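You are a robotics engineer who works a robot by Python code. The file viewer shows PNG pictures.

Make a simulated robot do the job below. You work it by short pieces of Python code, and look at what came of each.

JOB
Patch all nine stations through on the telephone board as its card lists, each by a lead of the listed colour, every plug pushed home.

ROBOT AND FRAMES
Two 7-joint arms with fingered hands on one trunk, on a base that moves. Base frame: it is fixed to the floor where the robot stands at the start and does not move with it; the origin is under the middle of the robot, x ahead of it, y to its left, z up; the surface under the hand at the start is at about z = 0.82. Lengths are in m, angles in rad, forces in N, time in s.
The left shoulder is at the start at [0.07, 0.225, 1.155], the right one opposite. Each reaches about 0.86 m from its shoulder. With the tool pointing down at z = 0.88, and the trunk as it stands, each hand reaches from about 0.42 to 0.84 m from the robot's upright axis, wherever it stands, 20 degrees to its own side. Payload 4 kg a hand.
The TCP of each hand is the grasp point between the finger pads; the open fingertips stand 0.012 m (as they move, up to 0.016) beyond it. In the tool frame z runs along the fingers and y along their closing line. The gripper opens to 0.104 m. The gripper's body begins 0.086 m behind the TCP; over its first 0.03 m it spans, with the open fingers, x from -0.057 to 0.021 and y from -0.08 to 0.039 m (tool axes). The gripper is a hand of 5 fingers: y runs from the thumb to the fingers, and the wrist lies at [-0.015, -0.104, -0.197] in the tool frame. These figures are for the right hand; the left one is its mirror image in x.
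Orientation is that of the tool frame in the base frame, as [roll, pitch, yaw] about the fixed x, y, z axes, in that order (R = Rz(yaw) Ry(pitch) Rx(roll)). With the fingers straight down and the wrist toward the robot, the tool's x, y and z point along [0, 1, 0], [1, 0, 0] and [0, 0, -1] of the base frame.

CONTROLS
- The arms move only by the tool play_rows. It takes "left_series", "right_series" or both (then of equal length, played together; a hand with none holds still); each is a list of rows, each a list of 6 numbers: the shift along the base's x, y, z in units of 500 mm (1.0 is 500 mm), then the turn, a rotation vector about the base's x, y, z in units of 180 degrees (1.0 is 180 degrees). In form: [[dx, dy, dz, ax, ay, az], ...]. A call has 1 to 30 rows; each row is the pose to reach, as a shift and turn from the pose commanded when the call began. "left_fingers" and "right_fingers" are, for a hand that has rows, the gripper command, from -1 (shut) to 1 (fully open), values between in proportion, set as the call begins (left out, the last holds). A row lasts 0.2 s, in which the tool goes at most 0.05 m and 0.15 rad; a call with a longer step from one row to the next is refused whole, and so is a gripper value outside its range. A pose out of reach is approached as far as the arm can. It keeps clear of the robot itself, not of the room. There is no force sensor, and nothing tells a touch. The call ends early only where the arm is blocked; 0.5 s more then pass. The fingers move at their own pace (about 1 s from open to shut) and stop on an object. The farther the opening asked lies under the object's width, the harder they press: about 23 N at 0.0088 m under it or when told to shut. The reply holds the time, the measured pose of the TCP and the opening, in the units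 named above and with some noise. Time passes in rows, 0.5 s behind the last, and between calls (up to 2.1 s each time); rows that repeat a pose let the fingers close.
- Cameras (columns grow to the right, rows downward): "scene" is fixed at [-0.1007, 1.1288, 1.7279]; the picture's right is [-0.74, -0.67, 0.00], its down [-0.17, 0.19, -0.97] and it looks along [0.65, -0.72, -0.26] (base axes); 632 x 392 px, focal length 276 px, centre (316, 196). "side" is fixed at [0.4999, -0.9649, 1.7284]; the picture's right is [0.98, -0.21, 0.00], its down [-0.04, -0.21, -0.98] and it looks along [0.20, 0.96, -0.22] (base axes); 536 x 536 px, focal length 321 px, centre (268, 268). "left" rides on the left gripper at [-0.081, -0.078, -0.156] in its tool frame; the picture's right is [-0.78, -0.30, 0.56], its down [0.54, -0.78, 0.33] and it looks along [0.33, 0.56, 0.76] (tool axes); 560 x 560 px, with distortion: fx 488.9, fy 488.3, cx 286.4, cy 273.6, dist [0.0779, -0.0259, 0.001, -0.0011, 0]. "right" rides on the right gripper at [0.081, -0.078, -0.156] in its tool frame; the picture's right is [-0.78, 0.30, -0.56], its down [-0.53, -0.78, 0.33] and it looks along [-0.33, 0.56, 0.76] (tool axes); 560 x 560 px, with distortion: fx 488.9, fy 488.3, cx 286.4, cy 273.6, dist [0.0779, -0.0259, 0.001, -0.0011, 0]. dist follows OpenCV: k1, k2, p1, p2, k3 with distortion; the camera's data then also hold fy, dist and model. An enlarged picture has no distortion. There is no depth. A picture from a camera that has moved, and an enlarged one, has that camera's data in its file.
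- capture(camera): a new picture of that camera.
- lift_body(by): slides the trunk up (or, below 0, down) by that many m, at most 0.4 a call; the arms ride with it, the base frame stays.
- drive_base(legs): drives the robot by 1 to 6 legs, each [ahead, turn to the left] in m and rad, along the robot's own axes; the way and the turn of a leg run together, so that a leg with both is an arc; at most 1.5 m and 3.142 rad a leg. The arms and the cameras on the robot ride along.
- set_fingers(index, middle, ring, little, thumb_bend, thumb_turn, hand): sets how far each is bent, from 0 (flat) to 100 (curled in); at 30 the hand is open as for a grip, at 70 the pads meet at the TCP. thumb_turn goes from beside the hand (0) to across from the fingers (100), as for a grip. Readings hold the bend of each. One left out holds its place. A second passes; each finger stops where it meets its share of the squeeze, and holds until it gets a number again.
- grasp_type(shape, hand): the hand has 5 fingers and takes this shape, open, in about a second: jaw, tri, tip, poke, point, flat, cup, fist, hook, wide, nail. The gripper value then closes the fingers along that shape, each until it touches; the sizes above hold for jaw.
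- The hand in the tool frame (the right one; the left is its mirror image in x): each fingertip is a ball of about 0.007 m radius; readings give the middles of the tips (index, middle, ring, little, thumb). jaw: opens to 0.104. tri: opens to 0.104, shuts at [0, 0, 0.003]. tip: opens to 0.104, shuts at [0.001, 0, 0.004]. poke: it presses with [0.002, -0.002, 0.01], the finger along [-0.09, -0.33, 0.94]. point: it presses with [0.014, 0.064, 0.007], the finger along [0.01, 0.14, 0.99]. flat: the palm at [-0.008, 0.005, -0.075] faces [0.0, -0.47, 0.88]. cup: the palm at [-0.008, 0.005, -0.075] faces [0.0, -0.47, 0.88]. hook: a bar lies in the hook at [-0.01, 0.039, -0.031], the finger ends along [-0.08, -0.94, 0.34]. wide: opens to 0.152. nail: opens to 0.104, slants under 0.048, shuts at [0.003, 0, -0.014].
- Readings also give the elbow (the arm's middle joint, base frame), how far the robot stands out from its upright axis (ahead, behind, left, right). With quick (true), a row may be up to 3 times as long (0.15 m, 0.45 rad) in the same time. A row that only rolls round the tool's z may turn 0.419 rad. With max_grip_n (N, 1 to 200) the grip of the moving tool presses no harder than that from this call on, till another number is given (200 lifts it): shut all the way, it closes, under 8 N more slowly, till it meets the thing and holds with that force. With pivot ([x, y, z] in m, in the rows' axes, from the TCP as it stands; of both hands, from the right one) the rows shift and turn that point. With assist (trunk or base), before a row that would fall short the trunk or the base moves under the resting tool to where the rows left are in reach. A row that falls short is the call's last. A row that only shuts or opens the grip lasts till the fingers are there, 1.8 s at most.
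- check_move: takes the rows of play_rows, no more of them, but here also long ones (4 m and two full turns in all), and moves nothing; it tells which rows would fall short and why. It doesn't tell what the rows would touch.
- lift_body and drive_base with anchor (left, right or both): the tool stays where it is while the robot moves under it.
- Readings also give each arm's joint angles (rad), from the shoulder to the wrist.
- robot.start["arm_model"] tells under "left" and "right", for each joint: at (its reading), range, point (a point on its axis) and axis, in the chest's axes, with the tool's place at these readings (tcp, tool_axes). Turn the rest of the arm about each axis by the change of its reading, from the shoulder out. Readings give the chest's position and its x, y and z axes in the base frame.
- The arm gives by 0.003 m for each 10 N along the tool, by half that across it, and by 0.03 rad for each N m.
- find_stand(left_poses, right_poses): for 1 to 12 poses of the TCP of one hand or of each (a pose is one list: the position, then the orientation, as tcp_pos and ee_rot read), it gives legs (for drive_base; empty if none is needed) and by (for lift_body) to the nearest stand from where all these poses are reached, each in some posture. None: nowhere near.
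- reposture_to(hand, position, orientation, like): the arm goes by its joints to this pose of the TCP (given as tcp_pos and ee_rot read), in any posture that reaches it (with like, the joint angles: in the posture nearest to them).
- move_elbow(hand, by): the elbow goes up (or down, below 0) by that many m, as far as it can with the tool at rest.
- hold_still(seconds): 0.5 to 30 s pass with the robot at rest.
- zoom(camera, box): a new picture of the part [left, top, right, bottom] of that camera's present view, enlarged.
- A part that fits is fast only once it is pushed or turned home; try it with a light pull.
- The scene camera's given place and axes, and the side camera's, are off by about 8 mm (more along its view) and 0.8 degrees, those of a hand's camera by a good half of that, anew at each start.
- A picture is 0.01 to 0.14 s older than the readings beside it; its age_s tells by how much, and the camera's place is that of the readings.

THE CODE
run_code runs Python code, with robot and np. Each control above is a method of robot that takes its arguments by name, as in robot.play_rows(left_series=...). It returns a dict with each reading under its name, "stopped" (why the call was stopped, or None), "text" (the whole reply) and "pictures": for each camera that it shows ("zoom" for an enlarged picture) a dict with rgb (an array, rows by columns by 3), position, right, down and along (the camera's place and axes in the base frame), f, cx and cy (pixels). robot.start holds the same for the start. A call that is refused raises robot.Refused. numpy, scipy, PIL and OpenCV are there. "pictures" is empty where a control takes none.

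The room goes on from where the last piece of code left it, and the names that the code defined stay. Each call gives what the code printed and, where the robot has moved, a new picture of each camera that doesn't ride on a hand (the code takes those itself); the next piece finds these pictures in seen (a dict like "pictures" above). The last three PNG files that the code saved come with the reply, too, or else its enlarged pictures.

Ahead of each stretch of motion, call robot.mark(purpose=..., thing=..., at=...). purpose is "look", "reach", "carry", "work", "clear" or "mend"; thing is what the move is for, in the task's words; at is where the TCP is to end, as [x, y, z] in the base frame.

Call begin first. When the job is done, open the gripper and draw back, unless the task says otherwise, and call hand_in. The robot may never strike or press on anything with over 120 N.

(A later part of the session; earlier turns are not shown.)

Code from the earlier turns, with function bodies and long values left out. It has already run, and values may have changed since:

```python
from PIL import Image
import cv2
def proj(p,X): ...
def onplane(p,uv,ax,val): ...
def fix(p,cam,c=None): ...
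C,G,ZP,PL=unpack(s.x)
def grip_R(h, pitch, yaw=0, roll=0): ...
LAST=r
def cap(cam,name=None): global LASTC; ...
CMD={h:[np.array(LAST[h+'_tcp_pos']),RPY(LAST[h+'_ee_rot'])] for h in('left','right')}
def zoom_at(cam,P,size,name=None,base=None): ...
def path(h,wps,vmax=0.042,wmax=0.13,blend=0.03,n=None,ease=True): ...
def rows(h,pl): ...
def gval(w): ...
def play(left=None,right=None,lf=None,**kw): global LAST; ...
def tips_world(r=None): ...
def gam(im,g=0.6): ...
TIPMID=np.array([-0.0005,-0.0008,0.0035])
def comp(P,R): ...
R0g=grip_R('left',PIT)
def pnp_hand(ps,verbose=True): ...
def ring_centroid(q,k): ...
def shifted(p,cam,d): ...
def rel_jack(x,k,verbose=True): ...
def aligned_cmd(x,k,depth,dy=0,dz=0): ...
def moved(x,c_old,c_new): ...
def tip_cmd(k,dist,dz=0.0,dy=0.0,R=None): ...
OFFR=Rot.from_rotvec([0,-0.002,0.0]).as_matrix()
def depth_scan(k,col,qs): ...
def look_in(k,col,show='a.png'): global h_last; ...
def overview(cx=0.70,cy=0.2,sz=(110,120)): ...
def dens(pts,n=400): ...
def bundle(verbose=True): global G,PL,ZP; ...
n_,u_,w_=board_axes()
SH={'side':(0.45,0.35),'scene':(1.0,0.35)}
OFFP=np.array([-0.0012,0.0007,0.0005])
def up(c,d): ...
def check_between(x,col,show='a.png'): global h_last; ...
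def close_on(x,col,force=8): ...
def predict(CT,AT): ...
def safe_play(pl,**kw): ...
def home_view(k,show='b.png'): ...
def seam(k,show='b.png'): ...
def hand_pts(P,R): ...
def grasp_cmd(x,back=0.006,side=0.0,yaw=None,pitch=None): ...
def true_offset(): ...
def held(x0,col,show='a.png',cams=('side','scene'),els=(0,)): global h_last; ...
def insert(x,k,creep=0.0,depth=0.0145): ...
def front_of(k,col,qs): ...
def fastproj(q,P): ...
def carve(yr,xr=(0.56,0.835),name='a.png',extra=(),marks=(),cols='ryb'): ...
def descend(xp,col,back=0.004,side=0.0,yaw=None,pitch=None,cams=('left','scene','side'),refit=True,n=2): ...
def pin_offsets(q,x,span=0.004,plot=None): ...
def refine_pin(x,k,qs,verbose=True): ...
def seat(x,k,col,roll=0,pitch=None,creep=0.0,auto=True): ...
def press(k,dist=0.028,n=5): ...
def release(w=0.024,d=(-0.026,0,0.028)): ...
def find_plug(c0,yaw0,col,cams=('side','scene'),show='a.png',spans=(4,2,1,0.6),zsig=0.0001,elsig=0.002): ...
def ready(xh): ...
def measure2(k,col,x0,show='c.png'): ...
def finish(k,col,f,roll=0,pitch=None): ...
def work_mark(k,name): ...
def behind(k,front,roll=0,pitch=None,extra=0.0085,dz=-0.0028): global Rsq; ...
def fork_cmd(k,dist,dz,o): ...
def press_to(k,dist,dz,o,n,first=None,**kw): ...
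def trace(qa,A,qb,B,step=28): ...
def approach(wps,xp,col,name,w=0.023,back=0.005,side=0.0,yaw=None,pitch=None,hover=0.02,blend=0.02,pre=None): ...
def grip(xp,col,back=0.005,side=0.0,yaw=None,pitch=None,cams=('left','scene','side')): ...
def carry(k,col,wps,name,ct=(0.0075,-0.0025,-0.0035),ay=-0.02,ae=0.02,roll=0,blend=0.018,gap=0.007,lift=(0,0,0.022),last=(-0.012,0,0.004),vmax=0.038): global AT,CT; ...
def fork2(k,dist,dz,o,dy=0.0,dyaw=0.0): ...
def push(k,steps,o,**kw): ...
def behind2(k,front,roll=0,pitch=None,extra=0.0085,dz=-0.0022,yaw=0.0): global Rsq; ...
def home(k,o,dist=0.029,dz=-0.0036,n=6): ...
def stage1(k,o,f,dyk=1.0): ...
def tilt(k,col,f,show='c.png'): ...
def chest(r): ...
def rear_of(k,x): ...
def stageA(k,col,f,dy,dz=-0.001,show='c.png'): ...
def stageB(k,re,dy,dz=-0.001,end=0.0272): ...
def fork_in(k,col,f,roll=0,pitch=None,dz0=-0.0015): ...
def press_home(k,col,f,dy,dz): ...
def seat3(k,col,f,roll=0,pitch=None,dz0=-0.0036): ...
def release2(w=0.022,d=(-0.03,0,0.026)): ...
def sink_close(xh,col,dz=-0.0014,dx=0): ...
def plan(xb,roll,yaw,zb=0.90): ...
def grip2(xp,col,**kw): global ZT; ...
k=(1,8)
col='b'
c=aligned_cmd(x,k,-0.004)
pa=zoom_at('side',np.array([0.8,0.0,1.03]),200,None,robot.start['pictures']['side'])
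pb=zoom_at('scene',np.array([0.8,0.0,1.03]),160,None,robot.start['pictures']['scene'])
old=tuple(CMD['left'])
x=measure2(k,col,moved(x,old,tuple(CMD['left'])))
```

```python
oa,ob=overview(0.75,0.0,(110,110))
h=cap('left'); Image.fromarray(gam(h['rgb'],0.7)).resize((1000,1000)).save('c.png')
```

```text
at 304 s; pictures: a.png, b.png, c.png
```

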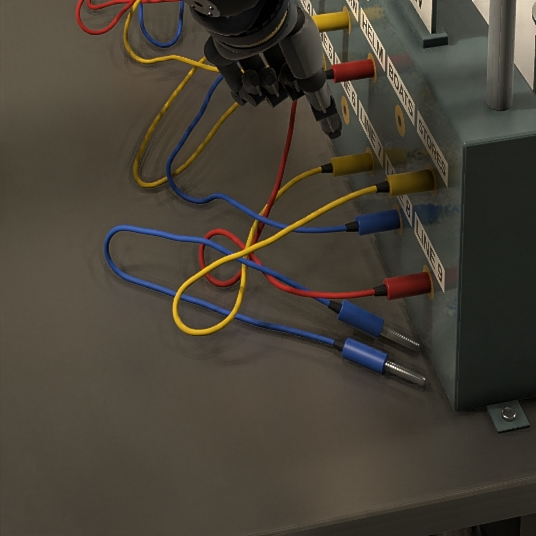

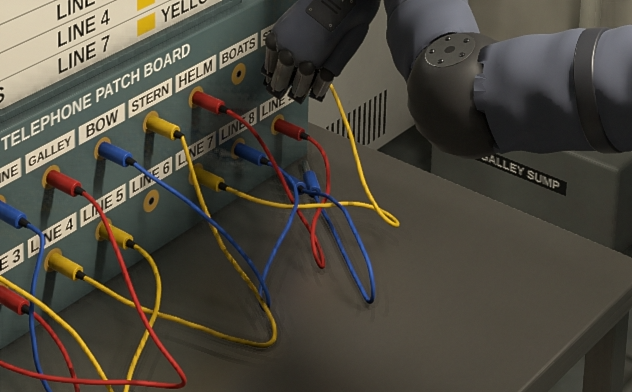

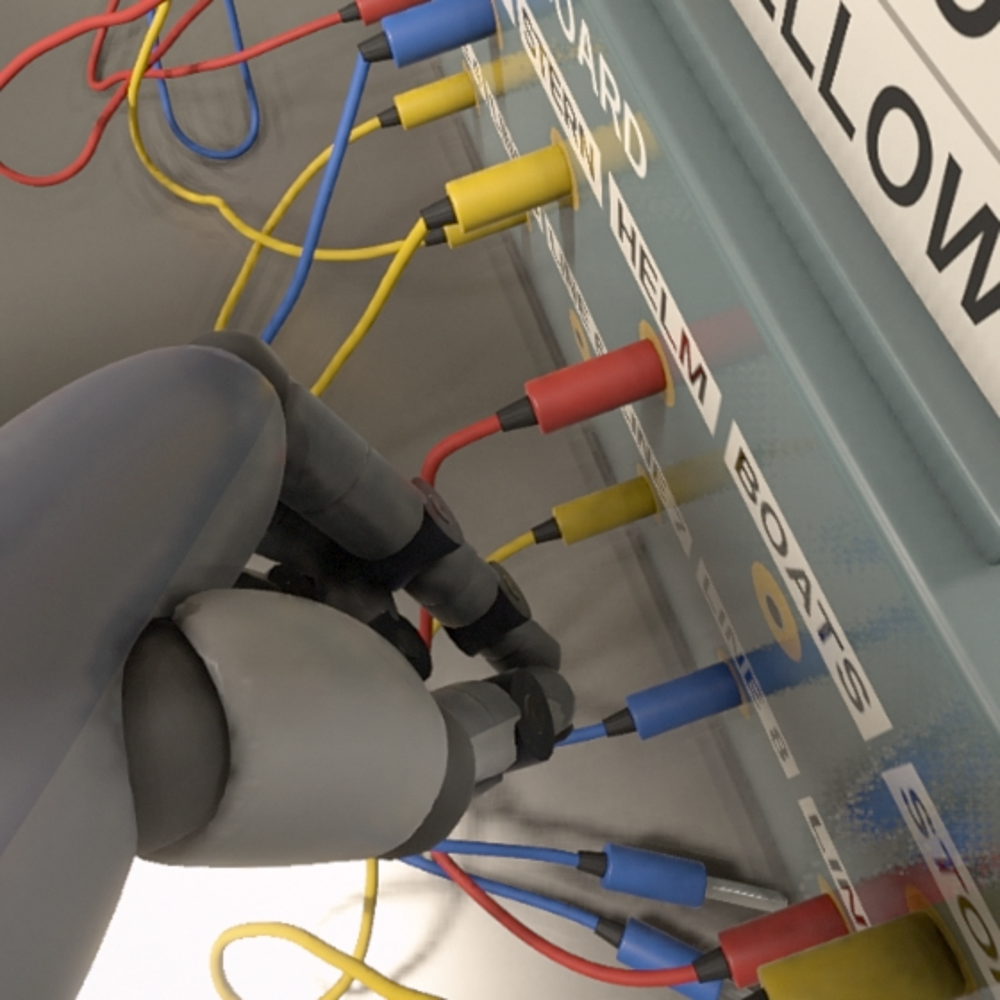

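```python
qa=shifted(oa,'side',SH['side'])
for nm,uv in dict(p1=(360,318),p1tip=(418,345),p2=(365,356),p2tip=(424,381),apex=(107,245),c1=(300,287),c2=(250,319),c3=(180,300)).items(): print(nm,onplane(qa,uv,2,ZP))
pa=zoom_at('side',np.array([0.72,-0.01,0.85]),64,None,robot.start['pictures']['side']); pb=zoom_at('scene',np.array([0.72,-0.01,0.85]),60,None,robot.start['pictures']['scene'])
Image.fromarray(cv2.resize(gam(pa['rgb'],0.7),(1100,1100),interpolation=cv2.INTER_CUBIC)).save('a.png')
Image.fromarray(cv2.resize(gam(pb['rgb'],0.7),(1400,int(1400*pb['rgb'].shape[0]/pb['rgb'].shape[1])),interpolation=cv2.INTER_CUBIC)).save('b.png')
```

```text
p1 [ 0.8101 -0.0271  0.8291]
p1tip [ 0.8437 -0.0604  0.8291]
p2 [ 0.8029 -0.0619  0.8291]
p2tip [ 0.837  -0.092   0.8291]
apex [0.6368 0.0869 0.8291]
c1 [0.7745 0.0119 0.8291]
c2 [ 0.7298 -0.0107  0.8291]
c3 [0.6824 0.0185 0.8291]
at 304 s; pictures: a.png, b.png
```

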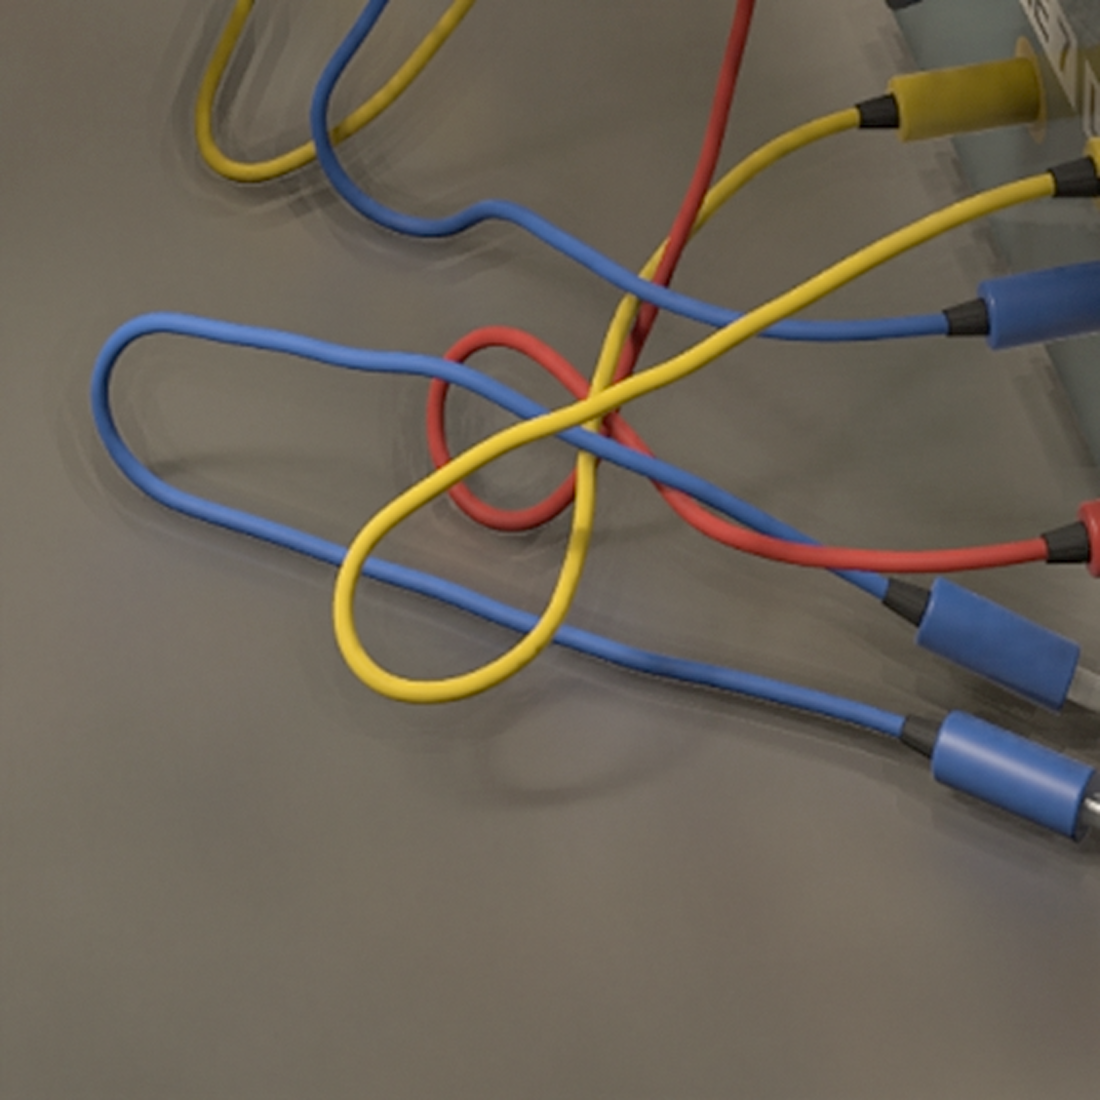

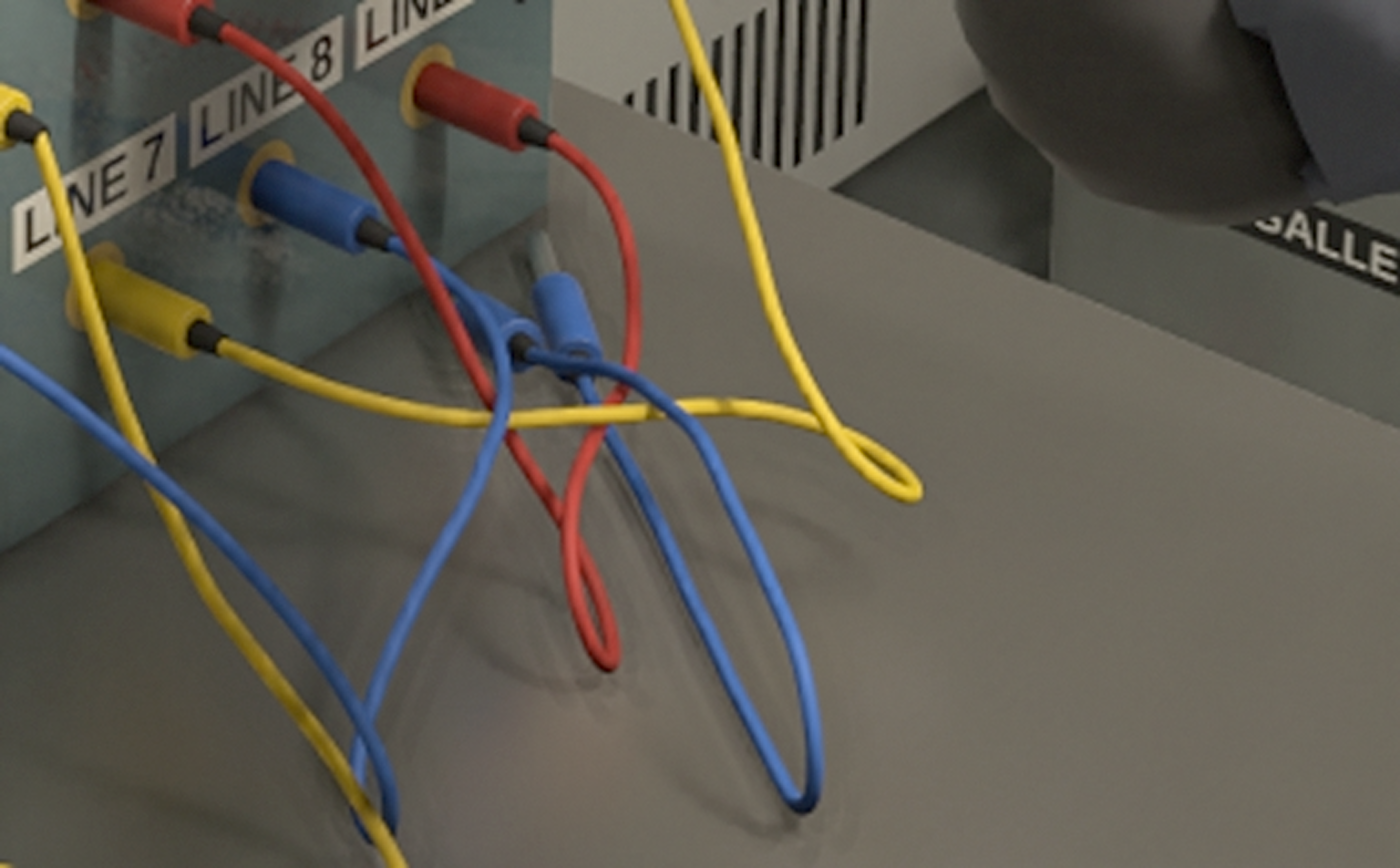

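```python
qa=shifted(pa,'side',SH['side']); qb=shifted(pb,'scene',SH['scene'])
fa=pa['rgb'].shape[1]/1100; fb=pb['rgb'].shape[1]/1400
S={}
S['lead']=([(885,592),(820,548),(740,505),(660,465),(590,440),(520,405),(450,372),(380,362),(300,342),(220,328),(160,321),(120,340),(100,390),(110,445),(160,490),(250,525),(350,560),(450,595),(550,632),(640,660),(750,685),(830,703),(900,727)],
 [(535,355),(590,362),(640,380),(690,425),(720,490),(760,570),(800,660),(815,750),(812,795),(800,803),(775,770),(740,700),(690,600),(650,510),(610,435),(582,380)])
S['yel']=([(950,215),(850,270),(750,325),(680,368),(600,405),(510,440),(420,495),(360,550),(343,610),(360,665),(420,693),(490,678),(550,625),(578,550),(588,450),(603,370),(630,300),(680,235),(740,175),(800,130),(855,115)],
 [(660,-60),(680,0),(720,130),(760,270),(795,370),(835,435),(880,480),(915,497),(918,480),(890,450),(830,425),(730,405),(600,412),(500,420),(400,410),(300,378),(220,345)])
S['red']=([(1045,548),(950,560),(850,560),(750,540),(680,495),(620,425),(570,370),(510,335),(460,350),(435,410),(450,480),(500,520),(560,500),(600,440),(630,360),(660,280),(710,170),(745,0)],
 [(555,140),(605,185),(630,270),(630,360),(600,430),(572,490),(572,570),(595,645),(612,665),(612,620),(585,560),(545,490),(500,410),(450,310),(400,220),(350,135),(290,70),(225,30)])
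S['blu']=([(945,323),(860,330),(780,328),(700,308),(630,280),(560,240),(490,208),(440,228),(380,215),(330,170),(320,110),(345,50),(380,0)],
 [(392,245),(450,280),(495,335),(505,400),(485,470),(450,535),(410,610),(375,700),(357,780),(365,830),(388,830),(385,770),(350,700),(300,625)])
TR={}
for nm,(A,B) in S.items():
    TR[nm]=trace(qa,np.array(A)*fa,qb,np.array(B)*fb,step=19); print(nm); print(np.round(TR[nm],3))
import matplotlib; matplotlib.use('Agg'); import matplotlib.pyplot as plt
fig,ax=plt.subplots(1,2,figsize=(16,8))
for nm,cc in (('lead','b'),('yel','y'),('red','r'),('blu','c')):
    T=TR[nm]; ax[0].plot(-T[:,1],T[:,0],'.-',c=cc); ax[1].plot(T[:,0],T[:,2],'.-',c=cc)
    for p in T[::2]: ax[0].text(-p[1],p[0],'%.0f'%((p[2]-0.821)*1000),color='k',fontsize=8)
for a_ in ax: a_.set_aspect('equal'); a_.grid()
fig.savefig('c.png')
# table front edge
for uv in [(262,316),(235,400),(211,513),(349,486)]: print(onplane(shifted(robot.start['pictures']['side'],'side',SH['side']),uv,2,0.821))
```

```text
lead
[[ 0.786 -0.026  0.844  0.   ]
 [ 0.773 -0.019  0.852  0.   ]
 [ 0.758 -0.013  0.86   0.   ]
 [ 0.743 -0.006  0.866  0.   ]
 [ 0.728  0.001  0.87   0.   ]
 [ 0.714  0.011  0.874  0.   ]
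 [ 0.699  0.021  0.876  0.   ]
 [ 0.683  0.033  0.872  0.   ]
 [ 0.667  0.044  0.87   0.   ]
 [ 0.65   0.056  0.868  0.   ]
 [ 0.636  0.066  0.853  0.   ]
 [ 0.635  0.063  0.834  0.001]
 [ 0.648  0.056  0.824  0.   ]
 [ 0.664  0.044  0.824  0.   ]
 [ 0.679  0.032  0.823  0.   ]
 [ 0.695  0.021  0.823  0.   ]
 [ 0.71   0.009  0.823  0.   ]
 [ 0.724 -0.002  0.824  0.   ]
 [ 0.739 -0.013  0.825  0.   ]
 [ 0.755 -0.024  0.826  0.   ]
 [ 0.77  -0.034  0.828  0.   ]
 [ 0.784 -0.044  0.828  0.   ]]
yel
[[ 0.783 -0.059  0.955  0.017]
 [ 0.774 -0.057  0.952  0.002]
 [ 0.763 -0.051  0.942  0.   ]
 [ 0.75  -0.044  0.93   0.   ]
 [ 0.738 -0.038  0.916  0.   ]
 [ 0.725 -0.03   0.904  0.   ]
 [ 0.711 -0.02   0.892  0.   ]
 [ 0.698 -0.014  0.881  0.   ]
 [ 0.684 -0.012  0.87   0.   ]
 [ 0.674 -0.016  0.861  0.   ]
 [ 0.672 -0.029  0.854  0.   ]
 [ 0.684 -0.04   0.852  0.   ]
 [ 0.7   -0.039  0.853  0.   ]
 [ 0.714 -0.031  0.856  0.   ]
 [ 0.722 -0.018  0.86   0.   ]
 [ 0.728 -0.002  0.865  0.   ]
 [ 0.734  0.015  0.869  0.   ]
 [ 0.744  0.034  0.871  0.   ]
 [ 0.758  0.049  0.873  0.   ]
 [ 0.773  0.06   0.876  0.   ]
 [ 0.789  0.068  0.88   0.   ]
 [ 0.807  0.071  0.882  0.   ]]
red
[[ 0.809 -0.062  0.881  0.001]
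 [ 0.795 -0.059  0.88   0.   ]
 [ 0.782 -0.053  0.876  0.   ]
 [ 0.77  -0.043  0.87   0.   ]
 [ 0.759 -0.031  0.865  0.   ]
 [ 0.749 -0.017  0.862  0.   ]
 [ 0.742 -0.003  0.864  0.   ]
 [ 0.735  0.007  0.87   0.   ]
 [ 0.728  0.024  0.87   0.   ]
 [ 0.719  0.047  0.859  0.   ]
 [ 0.708  0.056  0.844  0.   ]
 [ 0.706  0.05   0.831  0.   ]
 [ 0.712  0.037  0.825  0.   ]
 [ 0.724  0.027  0.83   0.   ]
 [ 0.735  0.027  0.841  0.   ]
 [ 0.742  0.03   0.853  0.   ]
 [ 0.748  0.033  0.866  0.   ]
 [ 0.754  0.036  0.879  0.   ]
 [ 0.762  0.038  0.892  0.   ]
 [ 0.768  0.041  0.905  0.   ]
 [ 0.774  0.045  0.918  0.   ]
 [ 0.776  0.051  0.931  0.   ]]
blu
[[0.808 0.005 0.88  0.001]
 [0.8   0.006 0.88  0.   ]
 [0.791 0.007 0.88  0.   ]
 [0.783 0.009 0.88  0.   ]
 [0.774 0.013 0.879 0.   ]
 [0.767 0.017 0.879 0.   ]
 [0.76  0.023 0.878 0.   ]
 [0.753 0.029 0.877 0.   ]
 [0.747 0.037 0.876 0.   ]
 [0.741 0.047 0.874 0.   ]
 [0.736 0.06  0.871 0.   ]
 [0.732 0.08  0.861 0.   ]
 [0.729 0.103 0.846 0.   ]
 [0.723 0.12  0.829 0.   ]
 [0.716 0.129 0.822 0.   ]
 [0.707 0.133 0.826 0.   ]
 [0.7   0.136 0.832 0.   ]
 [0.697 0.139 0.84  0.   ]
 [0.697 0.141 0.849 0.   ]
 [0.701 0.143 0.858 0.   ]
 [0.707 0.144 0.865 0.   ]
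 [0.712 0.145 0.872 0.   ]]
Traceback (most recent call last):
  File "code220", line 15, in <module>
    import matplotlib; matplotlib.use('Agg'); import matplotlib.pyplot as plt
    ^^^^^^^^^^^^^^^^^
ModuleNotFoundError: No module named 'matplotlib'
at 304 s; pictures: none, as the robot has not moved
```

```python
ps=zoom_at('side',np.array([0.6,0.15,0.82]),230,None,robot.start['pictures']['side'])
Image.fromarray(cv2.resize(gam(ps['rgb'],0.7),(1072,1072),interpolation=cv2.INTER_CUBIC)).save('a.png')
print(OFFP,OFFR)
```

```text
[-0.0012  0.0007  0.0005] [[ 1.    -0.    -0.002]
 [ 0.     1.    -0.   ]
 [ 0.002  0.     1.   ]]
at 304 s; pictures: a.png
```

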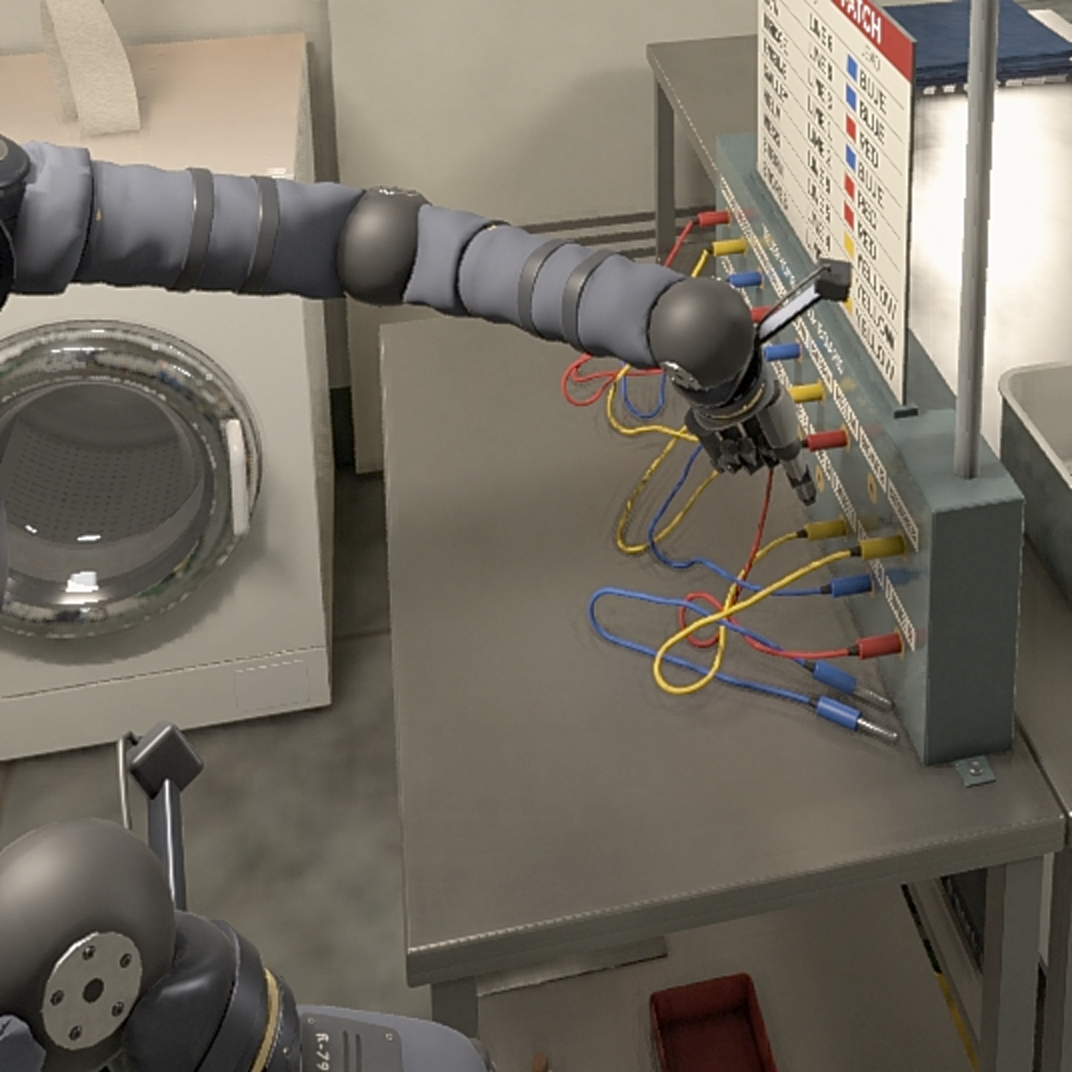

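```python
qs_=shifted(ps,'side',SH['side'])
for uv in [(383,326),(392,620),(408,948),(1060,812)]: print(onplane(qs_,np.array(uv)/2,2,0.821))
def chk(wps,**kw):
    pl=path('left',wps,vmax=0.2,wmax=0.6,blend=0.0) if False else wps
    t=robot.check_move(left_series=rows('left',pl))['text']; print(t.split('left fingertips')[0][:600])
for pit in (35,25,15):
    p=np.radians(pit); Rg=lambda yaw:OFFR.T@grip_R('left',p,yaw)
    print(pit)
    chk([(np.array([0.70,0.03,0.97]),Rg(-0.4)),(np.array([0.672,0.04,0.875]),Rg(-0.6)),(np.array([0.62,0.06,0.93]),Rg(-0.6)),(np.array([0.55,0.07,1.0]),Rg(-0.5)),(np.array([0.50,0.0,1.02]),Rg(-0.3)),(np.array([0.50,-0.06,1.02]),Rg(-0.3)),(np.array([0.50,0.08,1.02]),Rg(-0.3)),(np.array([0.46,0.1,0.86]),Rg(-0.3))])
print(LAST['left_fingertips'],TIPMID,R0g)
```

```text
[0.4728 0.5755 0.821 ]
[0.474  0.1175 0.821 ]
[ 0.4786 -0.1758  0.821 ]
[ 0.9313 -0.1698  0.821 ]
35
left hand would fall short: row 4, 5, 6, 7, 8 (row 4: joint 4 at its end (1 is at the shoulder); short by 0.011 m and 0.017 rad; another posture of the arm reaches the last pose; with assist the robot looks for a place from which the rows are in reach)

25
left hand would fall short: row 5, 6, 7, 8 (row 5: joint 4, 6, 7 at its end (1 is at the shoulder); short by 0.048 m and 0.122 rad; another posture of the arm reaches the last pose; with assist the robot looks for a place from which the rows are in reach)

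15
left hand would fall short: row 5, 6, 7 (row 5: joint 6, 7 at its end (1 is at the shoulder); short by 0.033 m and 0.07 rad; another posture of the arm reaches the last pose; with assist the robot looks for a place from which the rows are in reach)

[[-0.0015, 0.0108, 0.0045], [0.0086, -0.0031, -0.0553], [0.0255, -0.005, -0.0619], [0.0365, -0.006, -0.0682], [-0.0015, -0.0107, 0.0025]] [-0.0005 -0.0008  0.0035] [[-0.8192  0.      0.5736]
 [ 0.      1.      0.    ]
 [-0.5736  0.     -0.8192]]
at 304 s; pictures: scene, side
```

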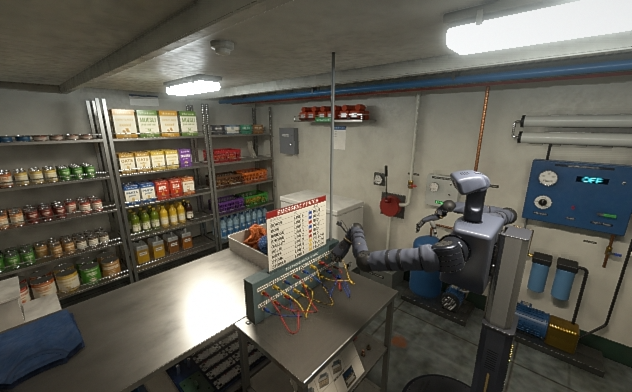

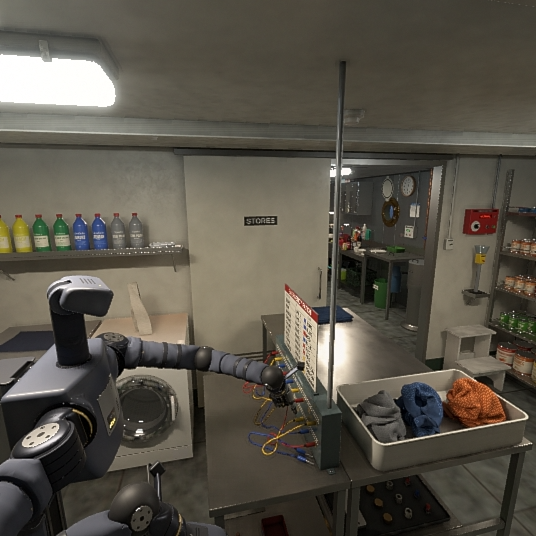

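```python
def Rg(pit,yaw,roll=0): return OFFR.T@grip_R('left',np.radians(pit),yaw,roll)
base_w=[(np.array([0.70,0.03,0.97]),Rg(28,-0.4,-0.15)),(np.array([0.672,0.04,0.875]),Rg(25,-0.6,0))]
for pit,roll in [(10,0),(0,0),(-15,0),(10,-0.3),(0,-0.3),(-15,-0.3),(20,-0.5),(10,-0.5),(0,-0.5)]:
    w=base_w+[(np.array([0.62,0.06,0.93]),Rg((25+pit)/2,-0.6,roll/2)),(np.array([0.55,0.07,1.0]),Rg(pit,-0.5,roll)),(np.array([0.52,0.0,1.02]),Rg(pit,-0.3,roll)),(np.array([0.52,-0.07,1.02]),Rg(pit,-0.3,roll)),(np.array([0.52,0.08,1.02]),Rg(pit,-0.3,roll)),(np.array([0.49,0.1,0.86]),Rg(pit,-0.3,roll))]
    print(pit,roll,end=' '); chk(w)
```

```text
10 0 left hand would fall short: row 5, 6, 7 (row 5: joint 6, 7 at its end (1 is at the shoulder); short by 0.009 m and 0.017 rad; another posture of the arm reaches the last pose; with assist the robot looks for a place from which the rows are in reach)

0 0 every row is in reach

-15 0 every row is in reach

10 -0.3 every row is in reach

0 -0.3 every row is in reach

-15 -0.3 every row is in reach

20 -0.5 every row is in reach

10 -0.5 every row is in reach

0 -0.5 every row is in reach
at 304 s; pictures: scene, side
```

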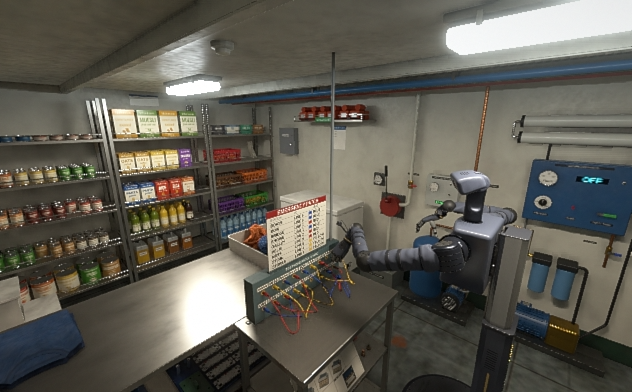

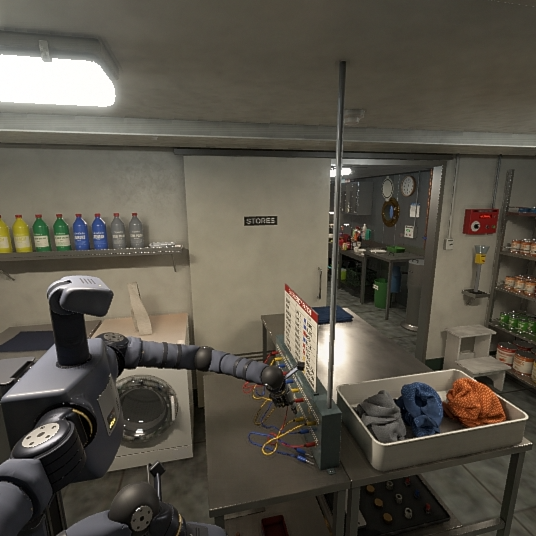

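```python
A0=np.array([0.681,0.0345,0.872]); R_A=grip_R('left',np.radians(22),-0.62,0)
gA=comp(A0-R_A@np.array([-0.0005,0,0.002]),R_A)
robot.mark(purpose='mend',thing='fallen blue lead: pinch its raised strand',at=gA[0].tolist())
pl=path('left',[(np.array([0.755,0.012,0.98]),Rg(24,-0.2,-0.12)),(np.array([0.69,0.03,0.945]),gA[1]),up(gA,[0,0,0.018])],blend=0.02,vmax=0.04)
r=safe_play(pl,lf=gval(0.024)); print(len(pl),r['left_fingertips'],tips_world())
def three(P,sz=(300,44,44),name='a.png',marks=()):
    qs=[fix(zoom_at('left',P,sz[0]),'left'),shifted(zoom_at('side',P,sz[1],None,robot.start['pictures']['side']),'side',SH['side']),shifted(zoom_at('scene',P,sz[2],None,robot.start['pictures']['scene']),'scene',SH['scene'])]
    ims=[]
    for q in qs:
        s=620/q['rgb'].shape[0]; im=cv2.resize(gam(q['rgb'],0.7),None,fx=s,fy=s,interpolation=cv2.INTER_CUBIC)
        for m in marks:
            uv=proj(q,np.array(m))[0]*s; cv2.circle(im,(int(uv[0]),int(uv[1])),3,(0,255,0),-1)
        w=im.shape[1]; ims.append(im[:,max(0,(w-640)//2):max(0,(w-640)//2)+640])
    Image.fromarray(np.hstack(ims)).save(name); return qs
qs=three(A0,marks=list(TR['lead'][4:11,:3])+list(tips_world()[[0,4]]))
```

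```text
t 306.1 stopped None tcp [0.682  0.0361 0.892 ] err mm [0.8 1.6 0.8] mrad [ 4. -4. -3.] w 0.0246 q [1.04, 0.68, -1.44, 1.87, 0.38, -1.57, 2.28] chest z 1.2362
8 [[0.0004, 0.0197, 0.0038], [0.009, -0.0044, -0.0468], [0.025, -0.0067, -0.0552], [0.0357, -0.008, -0.0618], [-0.0008, -0.0195, 0.003]] [[0.6944 0.0515 0.8884]
 [0.6583 0.0475 0.932 ]
 [0.6424 0.0561 0.9338]
 [0.6316 0.0622 0.9359]
 [0.6721 0.0192 0.8894]]
at 306 s; pictures: scene, side, a.png
```

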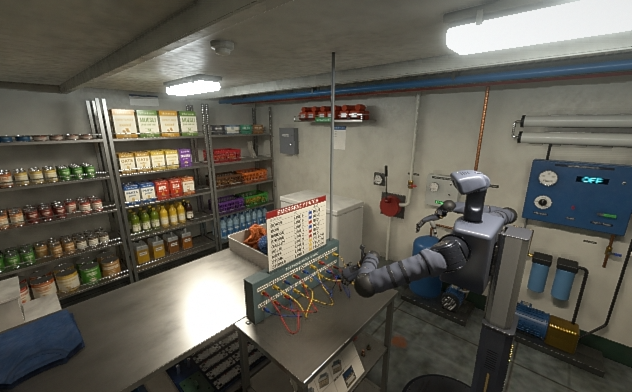

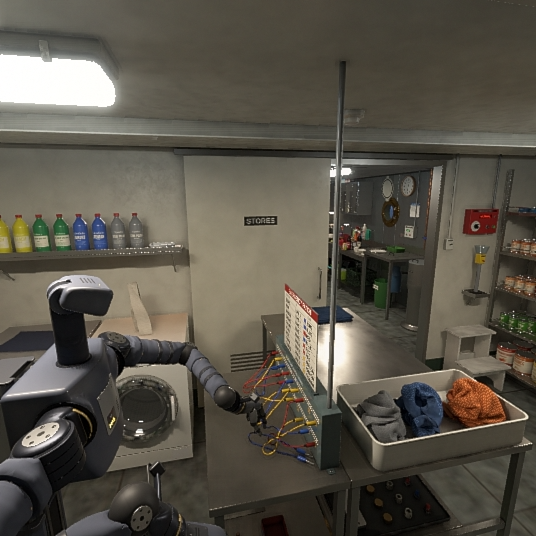

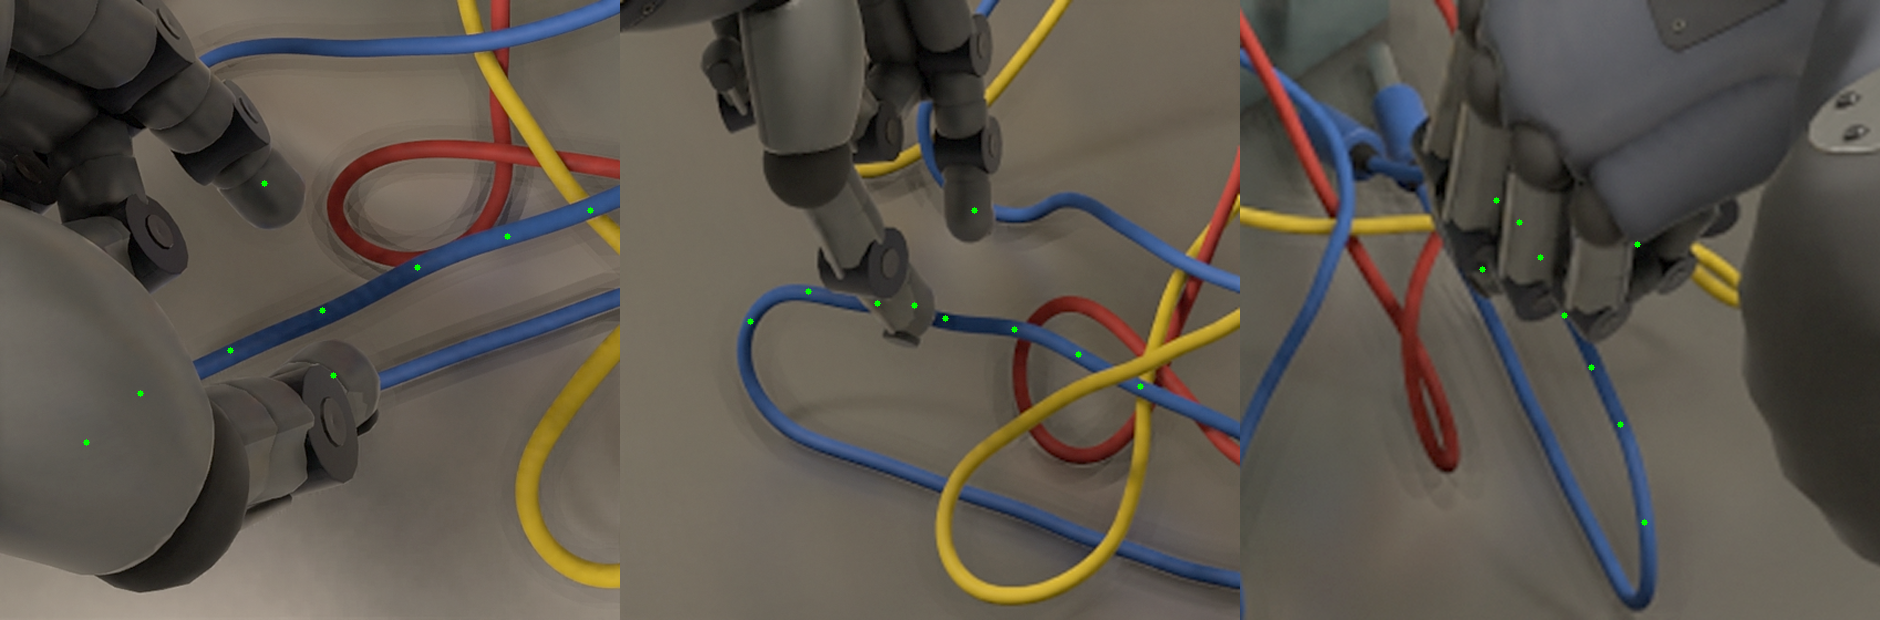

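```python
g=up(gA,[0,0,-0.0005])
r=safe_play(path('left',[g],n=2)); print(tips_world()[[0,4]])
r=play(left=[g]*2,lf=-1,max_grip_n=8); print(r['left_fingertips'][0],r['left_fingertips'][4],tips_world()[[0,4]])
qs=three(A0,sz=(200,30,44),marks=list(tips_world()[[0,4]]))
```

```text
t 306.9 stopped None tcp [0.6814 0.0352 0.8732] err mm [0.2 0.7 0.5] mrad [ 2. -1. -2.] w 0.0246 q [1.03, 0.67, -1.48, 1.84, 0.36, -1.54, 2.31] chest z 1.2353
[[0.6937 0.0506 0.8696]
 [0.6716 0.0183 0.8707]]
t 308.6 stopped None tcp [0.6815 0.0351 0.8734] err mm [0.3 0.6 0.7] mrad [ 2. -3. -3.] w 0.0 q [1.03, 0.67, -1.48, 1.84, 0.36, -1.54, 2.31] chest z 1.2353
[-0.0022, 0.0048, 0.0038] [-0.0003, -0.0092, 0.0038] [[0.6871 0.037  0.8707]
 [0.6775 0.0266 0.87  ]]
at 309 s; pictures: scene, side, a.png
```

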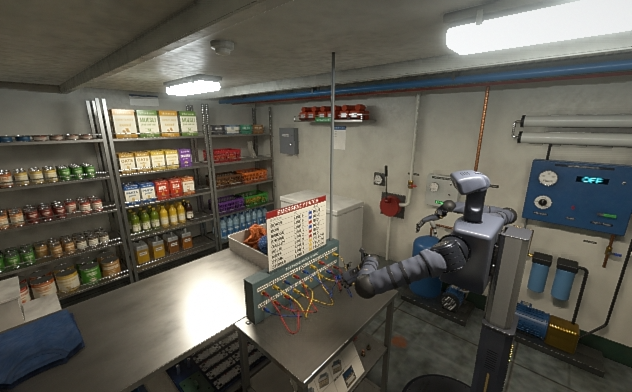

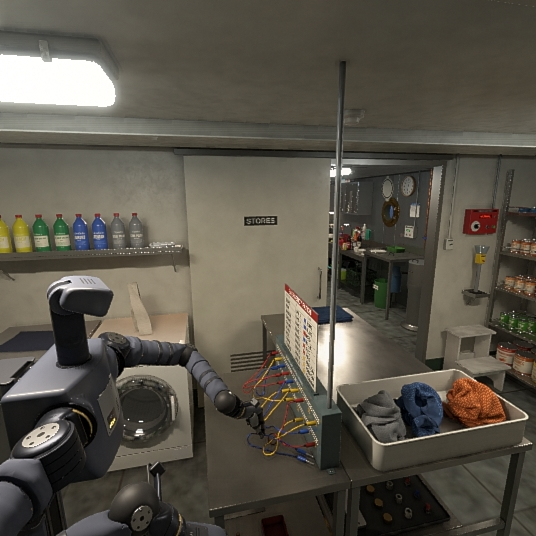

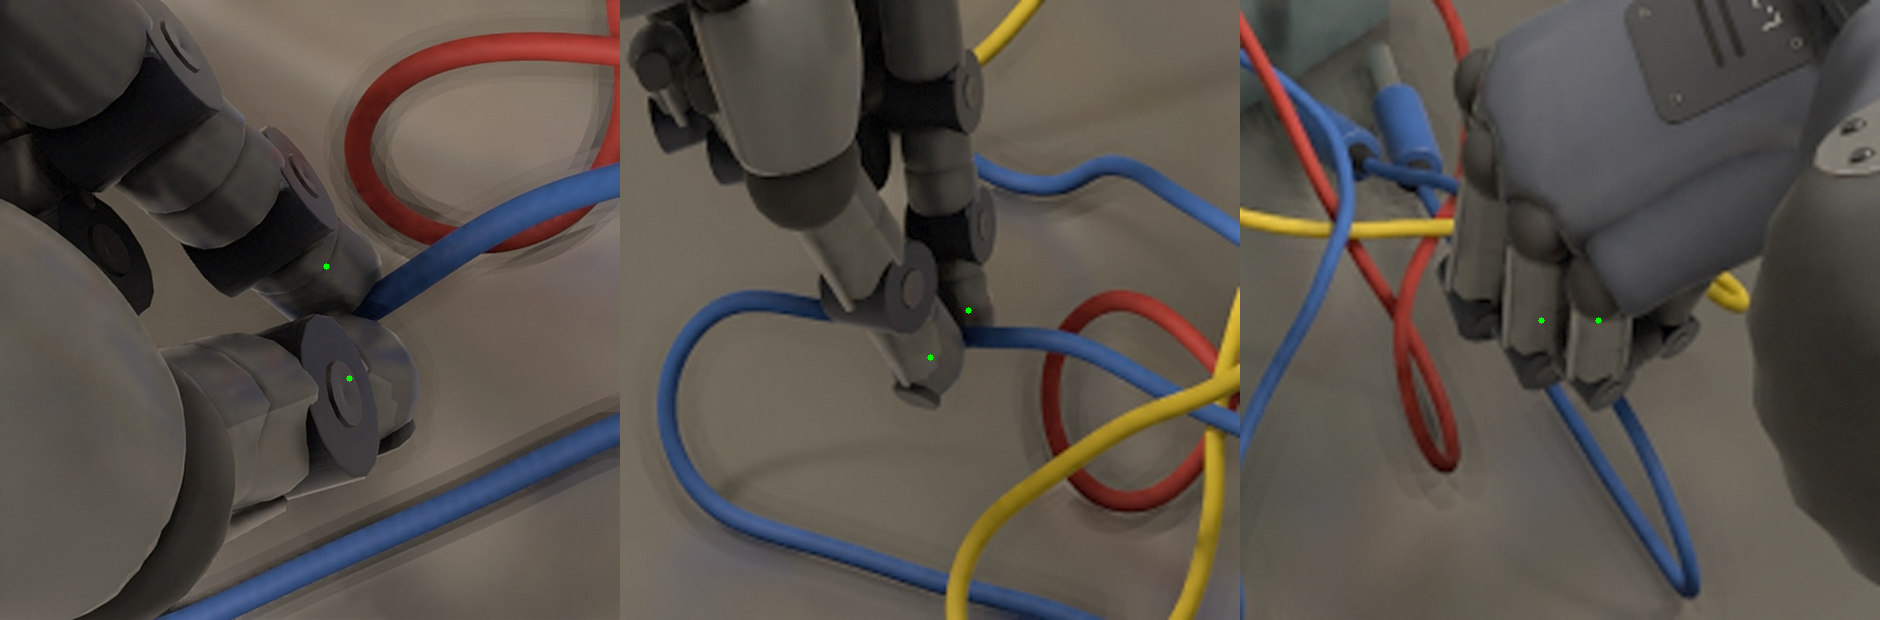

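```python
robot.mark(purpose='mend',thing='fallen blue lead: draw it out to the free table',at=[0.555,0.07,1.01])
pl=path('left',[(np.array([0.655,0.048,0.925]),Rg(14,-0.6,-0.03)),(np.array([0.61,0.062,0.975]),Rg(4,-0.55,-0.08)),(np.array([0.555,0.07,1.01]),Rg(-6,-0.45,-0.15))],blend=0.02,vmax=0.028)
r=safe_play(pl); print(len(pl),r['left_fingertips'][0],r['left_fingertips'][4])
oa,ob=overview(0.66,0.02,(120,120))
h=cap('left'); Image.fromarray(gam(h['rgb'],0.7)).resize((800,800)).save('c.png')
```

```text
t 311.1 stopped None tcp [0.5552 0.0716 1.01  ] err mm [0.2 1.6 0. ] mrad [ 0. -2. -3.] w 0.0 q [1.56, 0.76, -1.58, 2.09, 1.28, -1.99, 2.35] chest z 1.229
8 [-0.0007, 0.0049, 0.0038] [-0.0003, -0.0092, 0.0038]
at 312 s; pictures: scene, side, a.png, b.png, c.png
```

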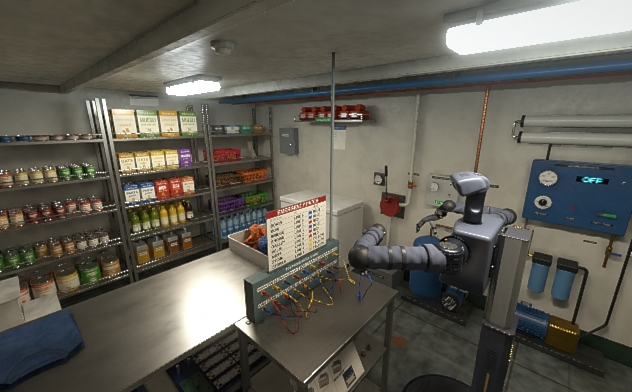

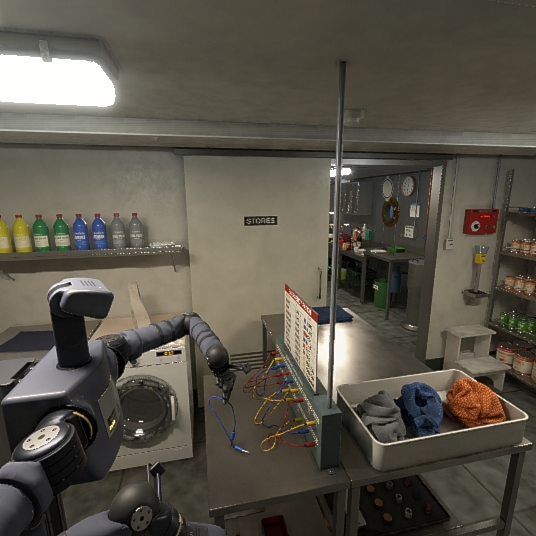

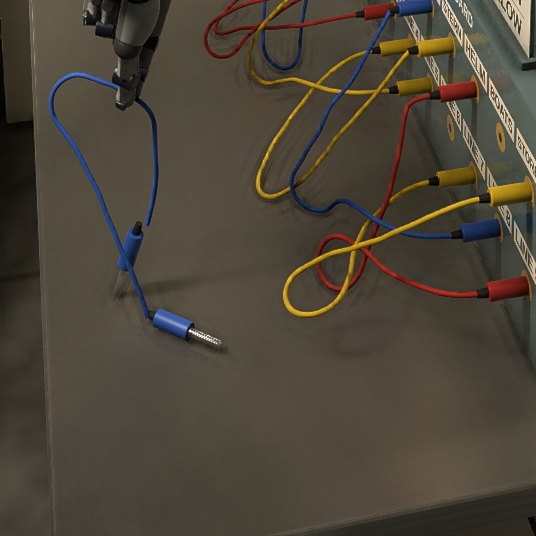

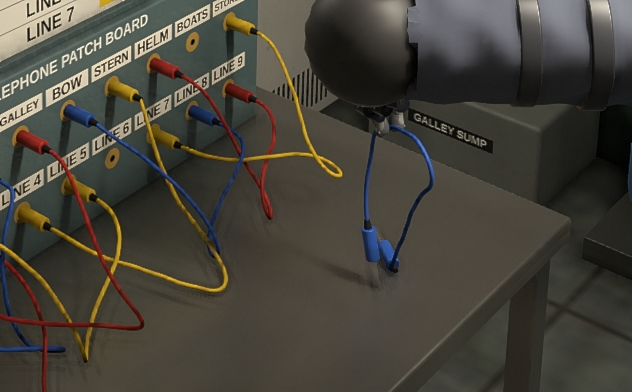

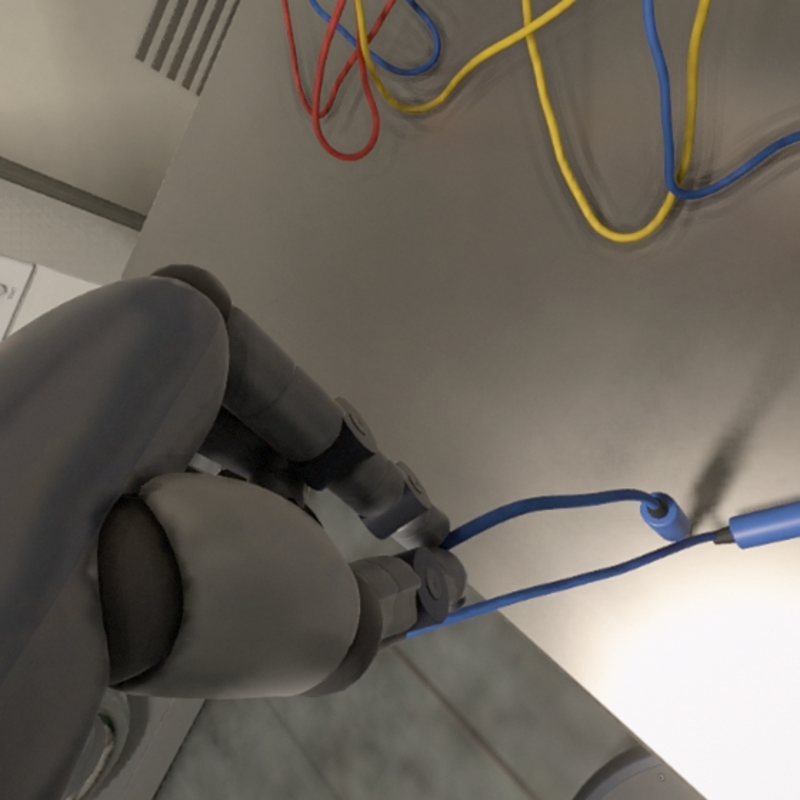

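```python
pa=zoom_at('side',np.array([0.58,0.06,0.9]),90,None,robot.start['pictures']['side']); pb=zoom_at('scene',np.array([0.58,0.06,0.9]),100,None,robot.start['pictures']['scene'])
Image.fromarray(cv2.resize(gam(pa['rgb'],0.7),(1072,1072),interpolation=cv2.INTER_CUBIC)).save('a.png')
Image.fromarray(cv2.resize(gam(pb['rgb'],0.7),(1264,784),interpolation=cv2.INTER_CUBIC)).save('b.png')
qa=shifted(oa,'side',SH['side'])
for nm,uv in dict(p2=(173,324),p2tip=(220,345),stern=(266,196),bow=(310,208)).items(): print(nm,onplane(qa,uv,2,0.826))
```

```text
p2 [0.5784 0.0203 0.826 ]
p2tip [ 0.6128 -0.0091  0.826 ]
stern [0.6779 0.1529 0.826 ]
bow [0.7141 0.129  0.826 ]
at 313 s; pictures: a.png, b.png
```

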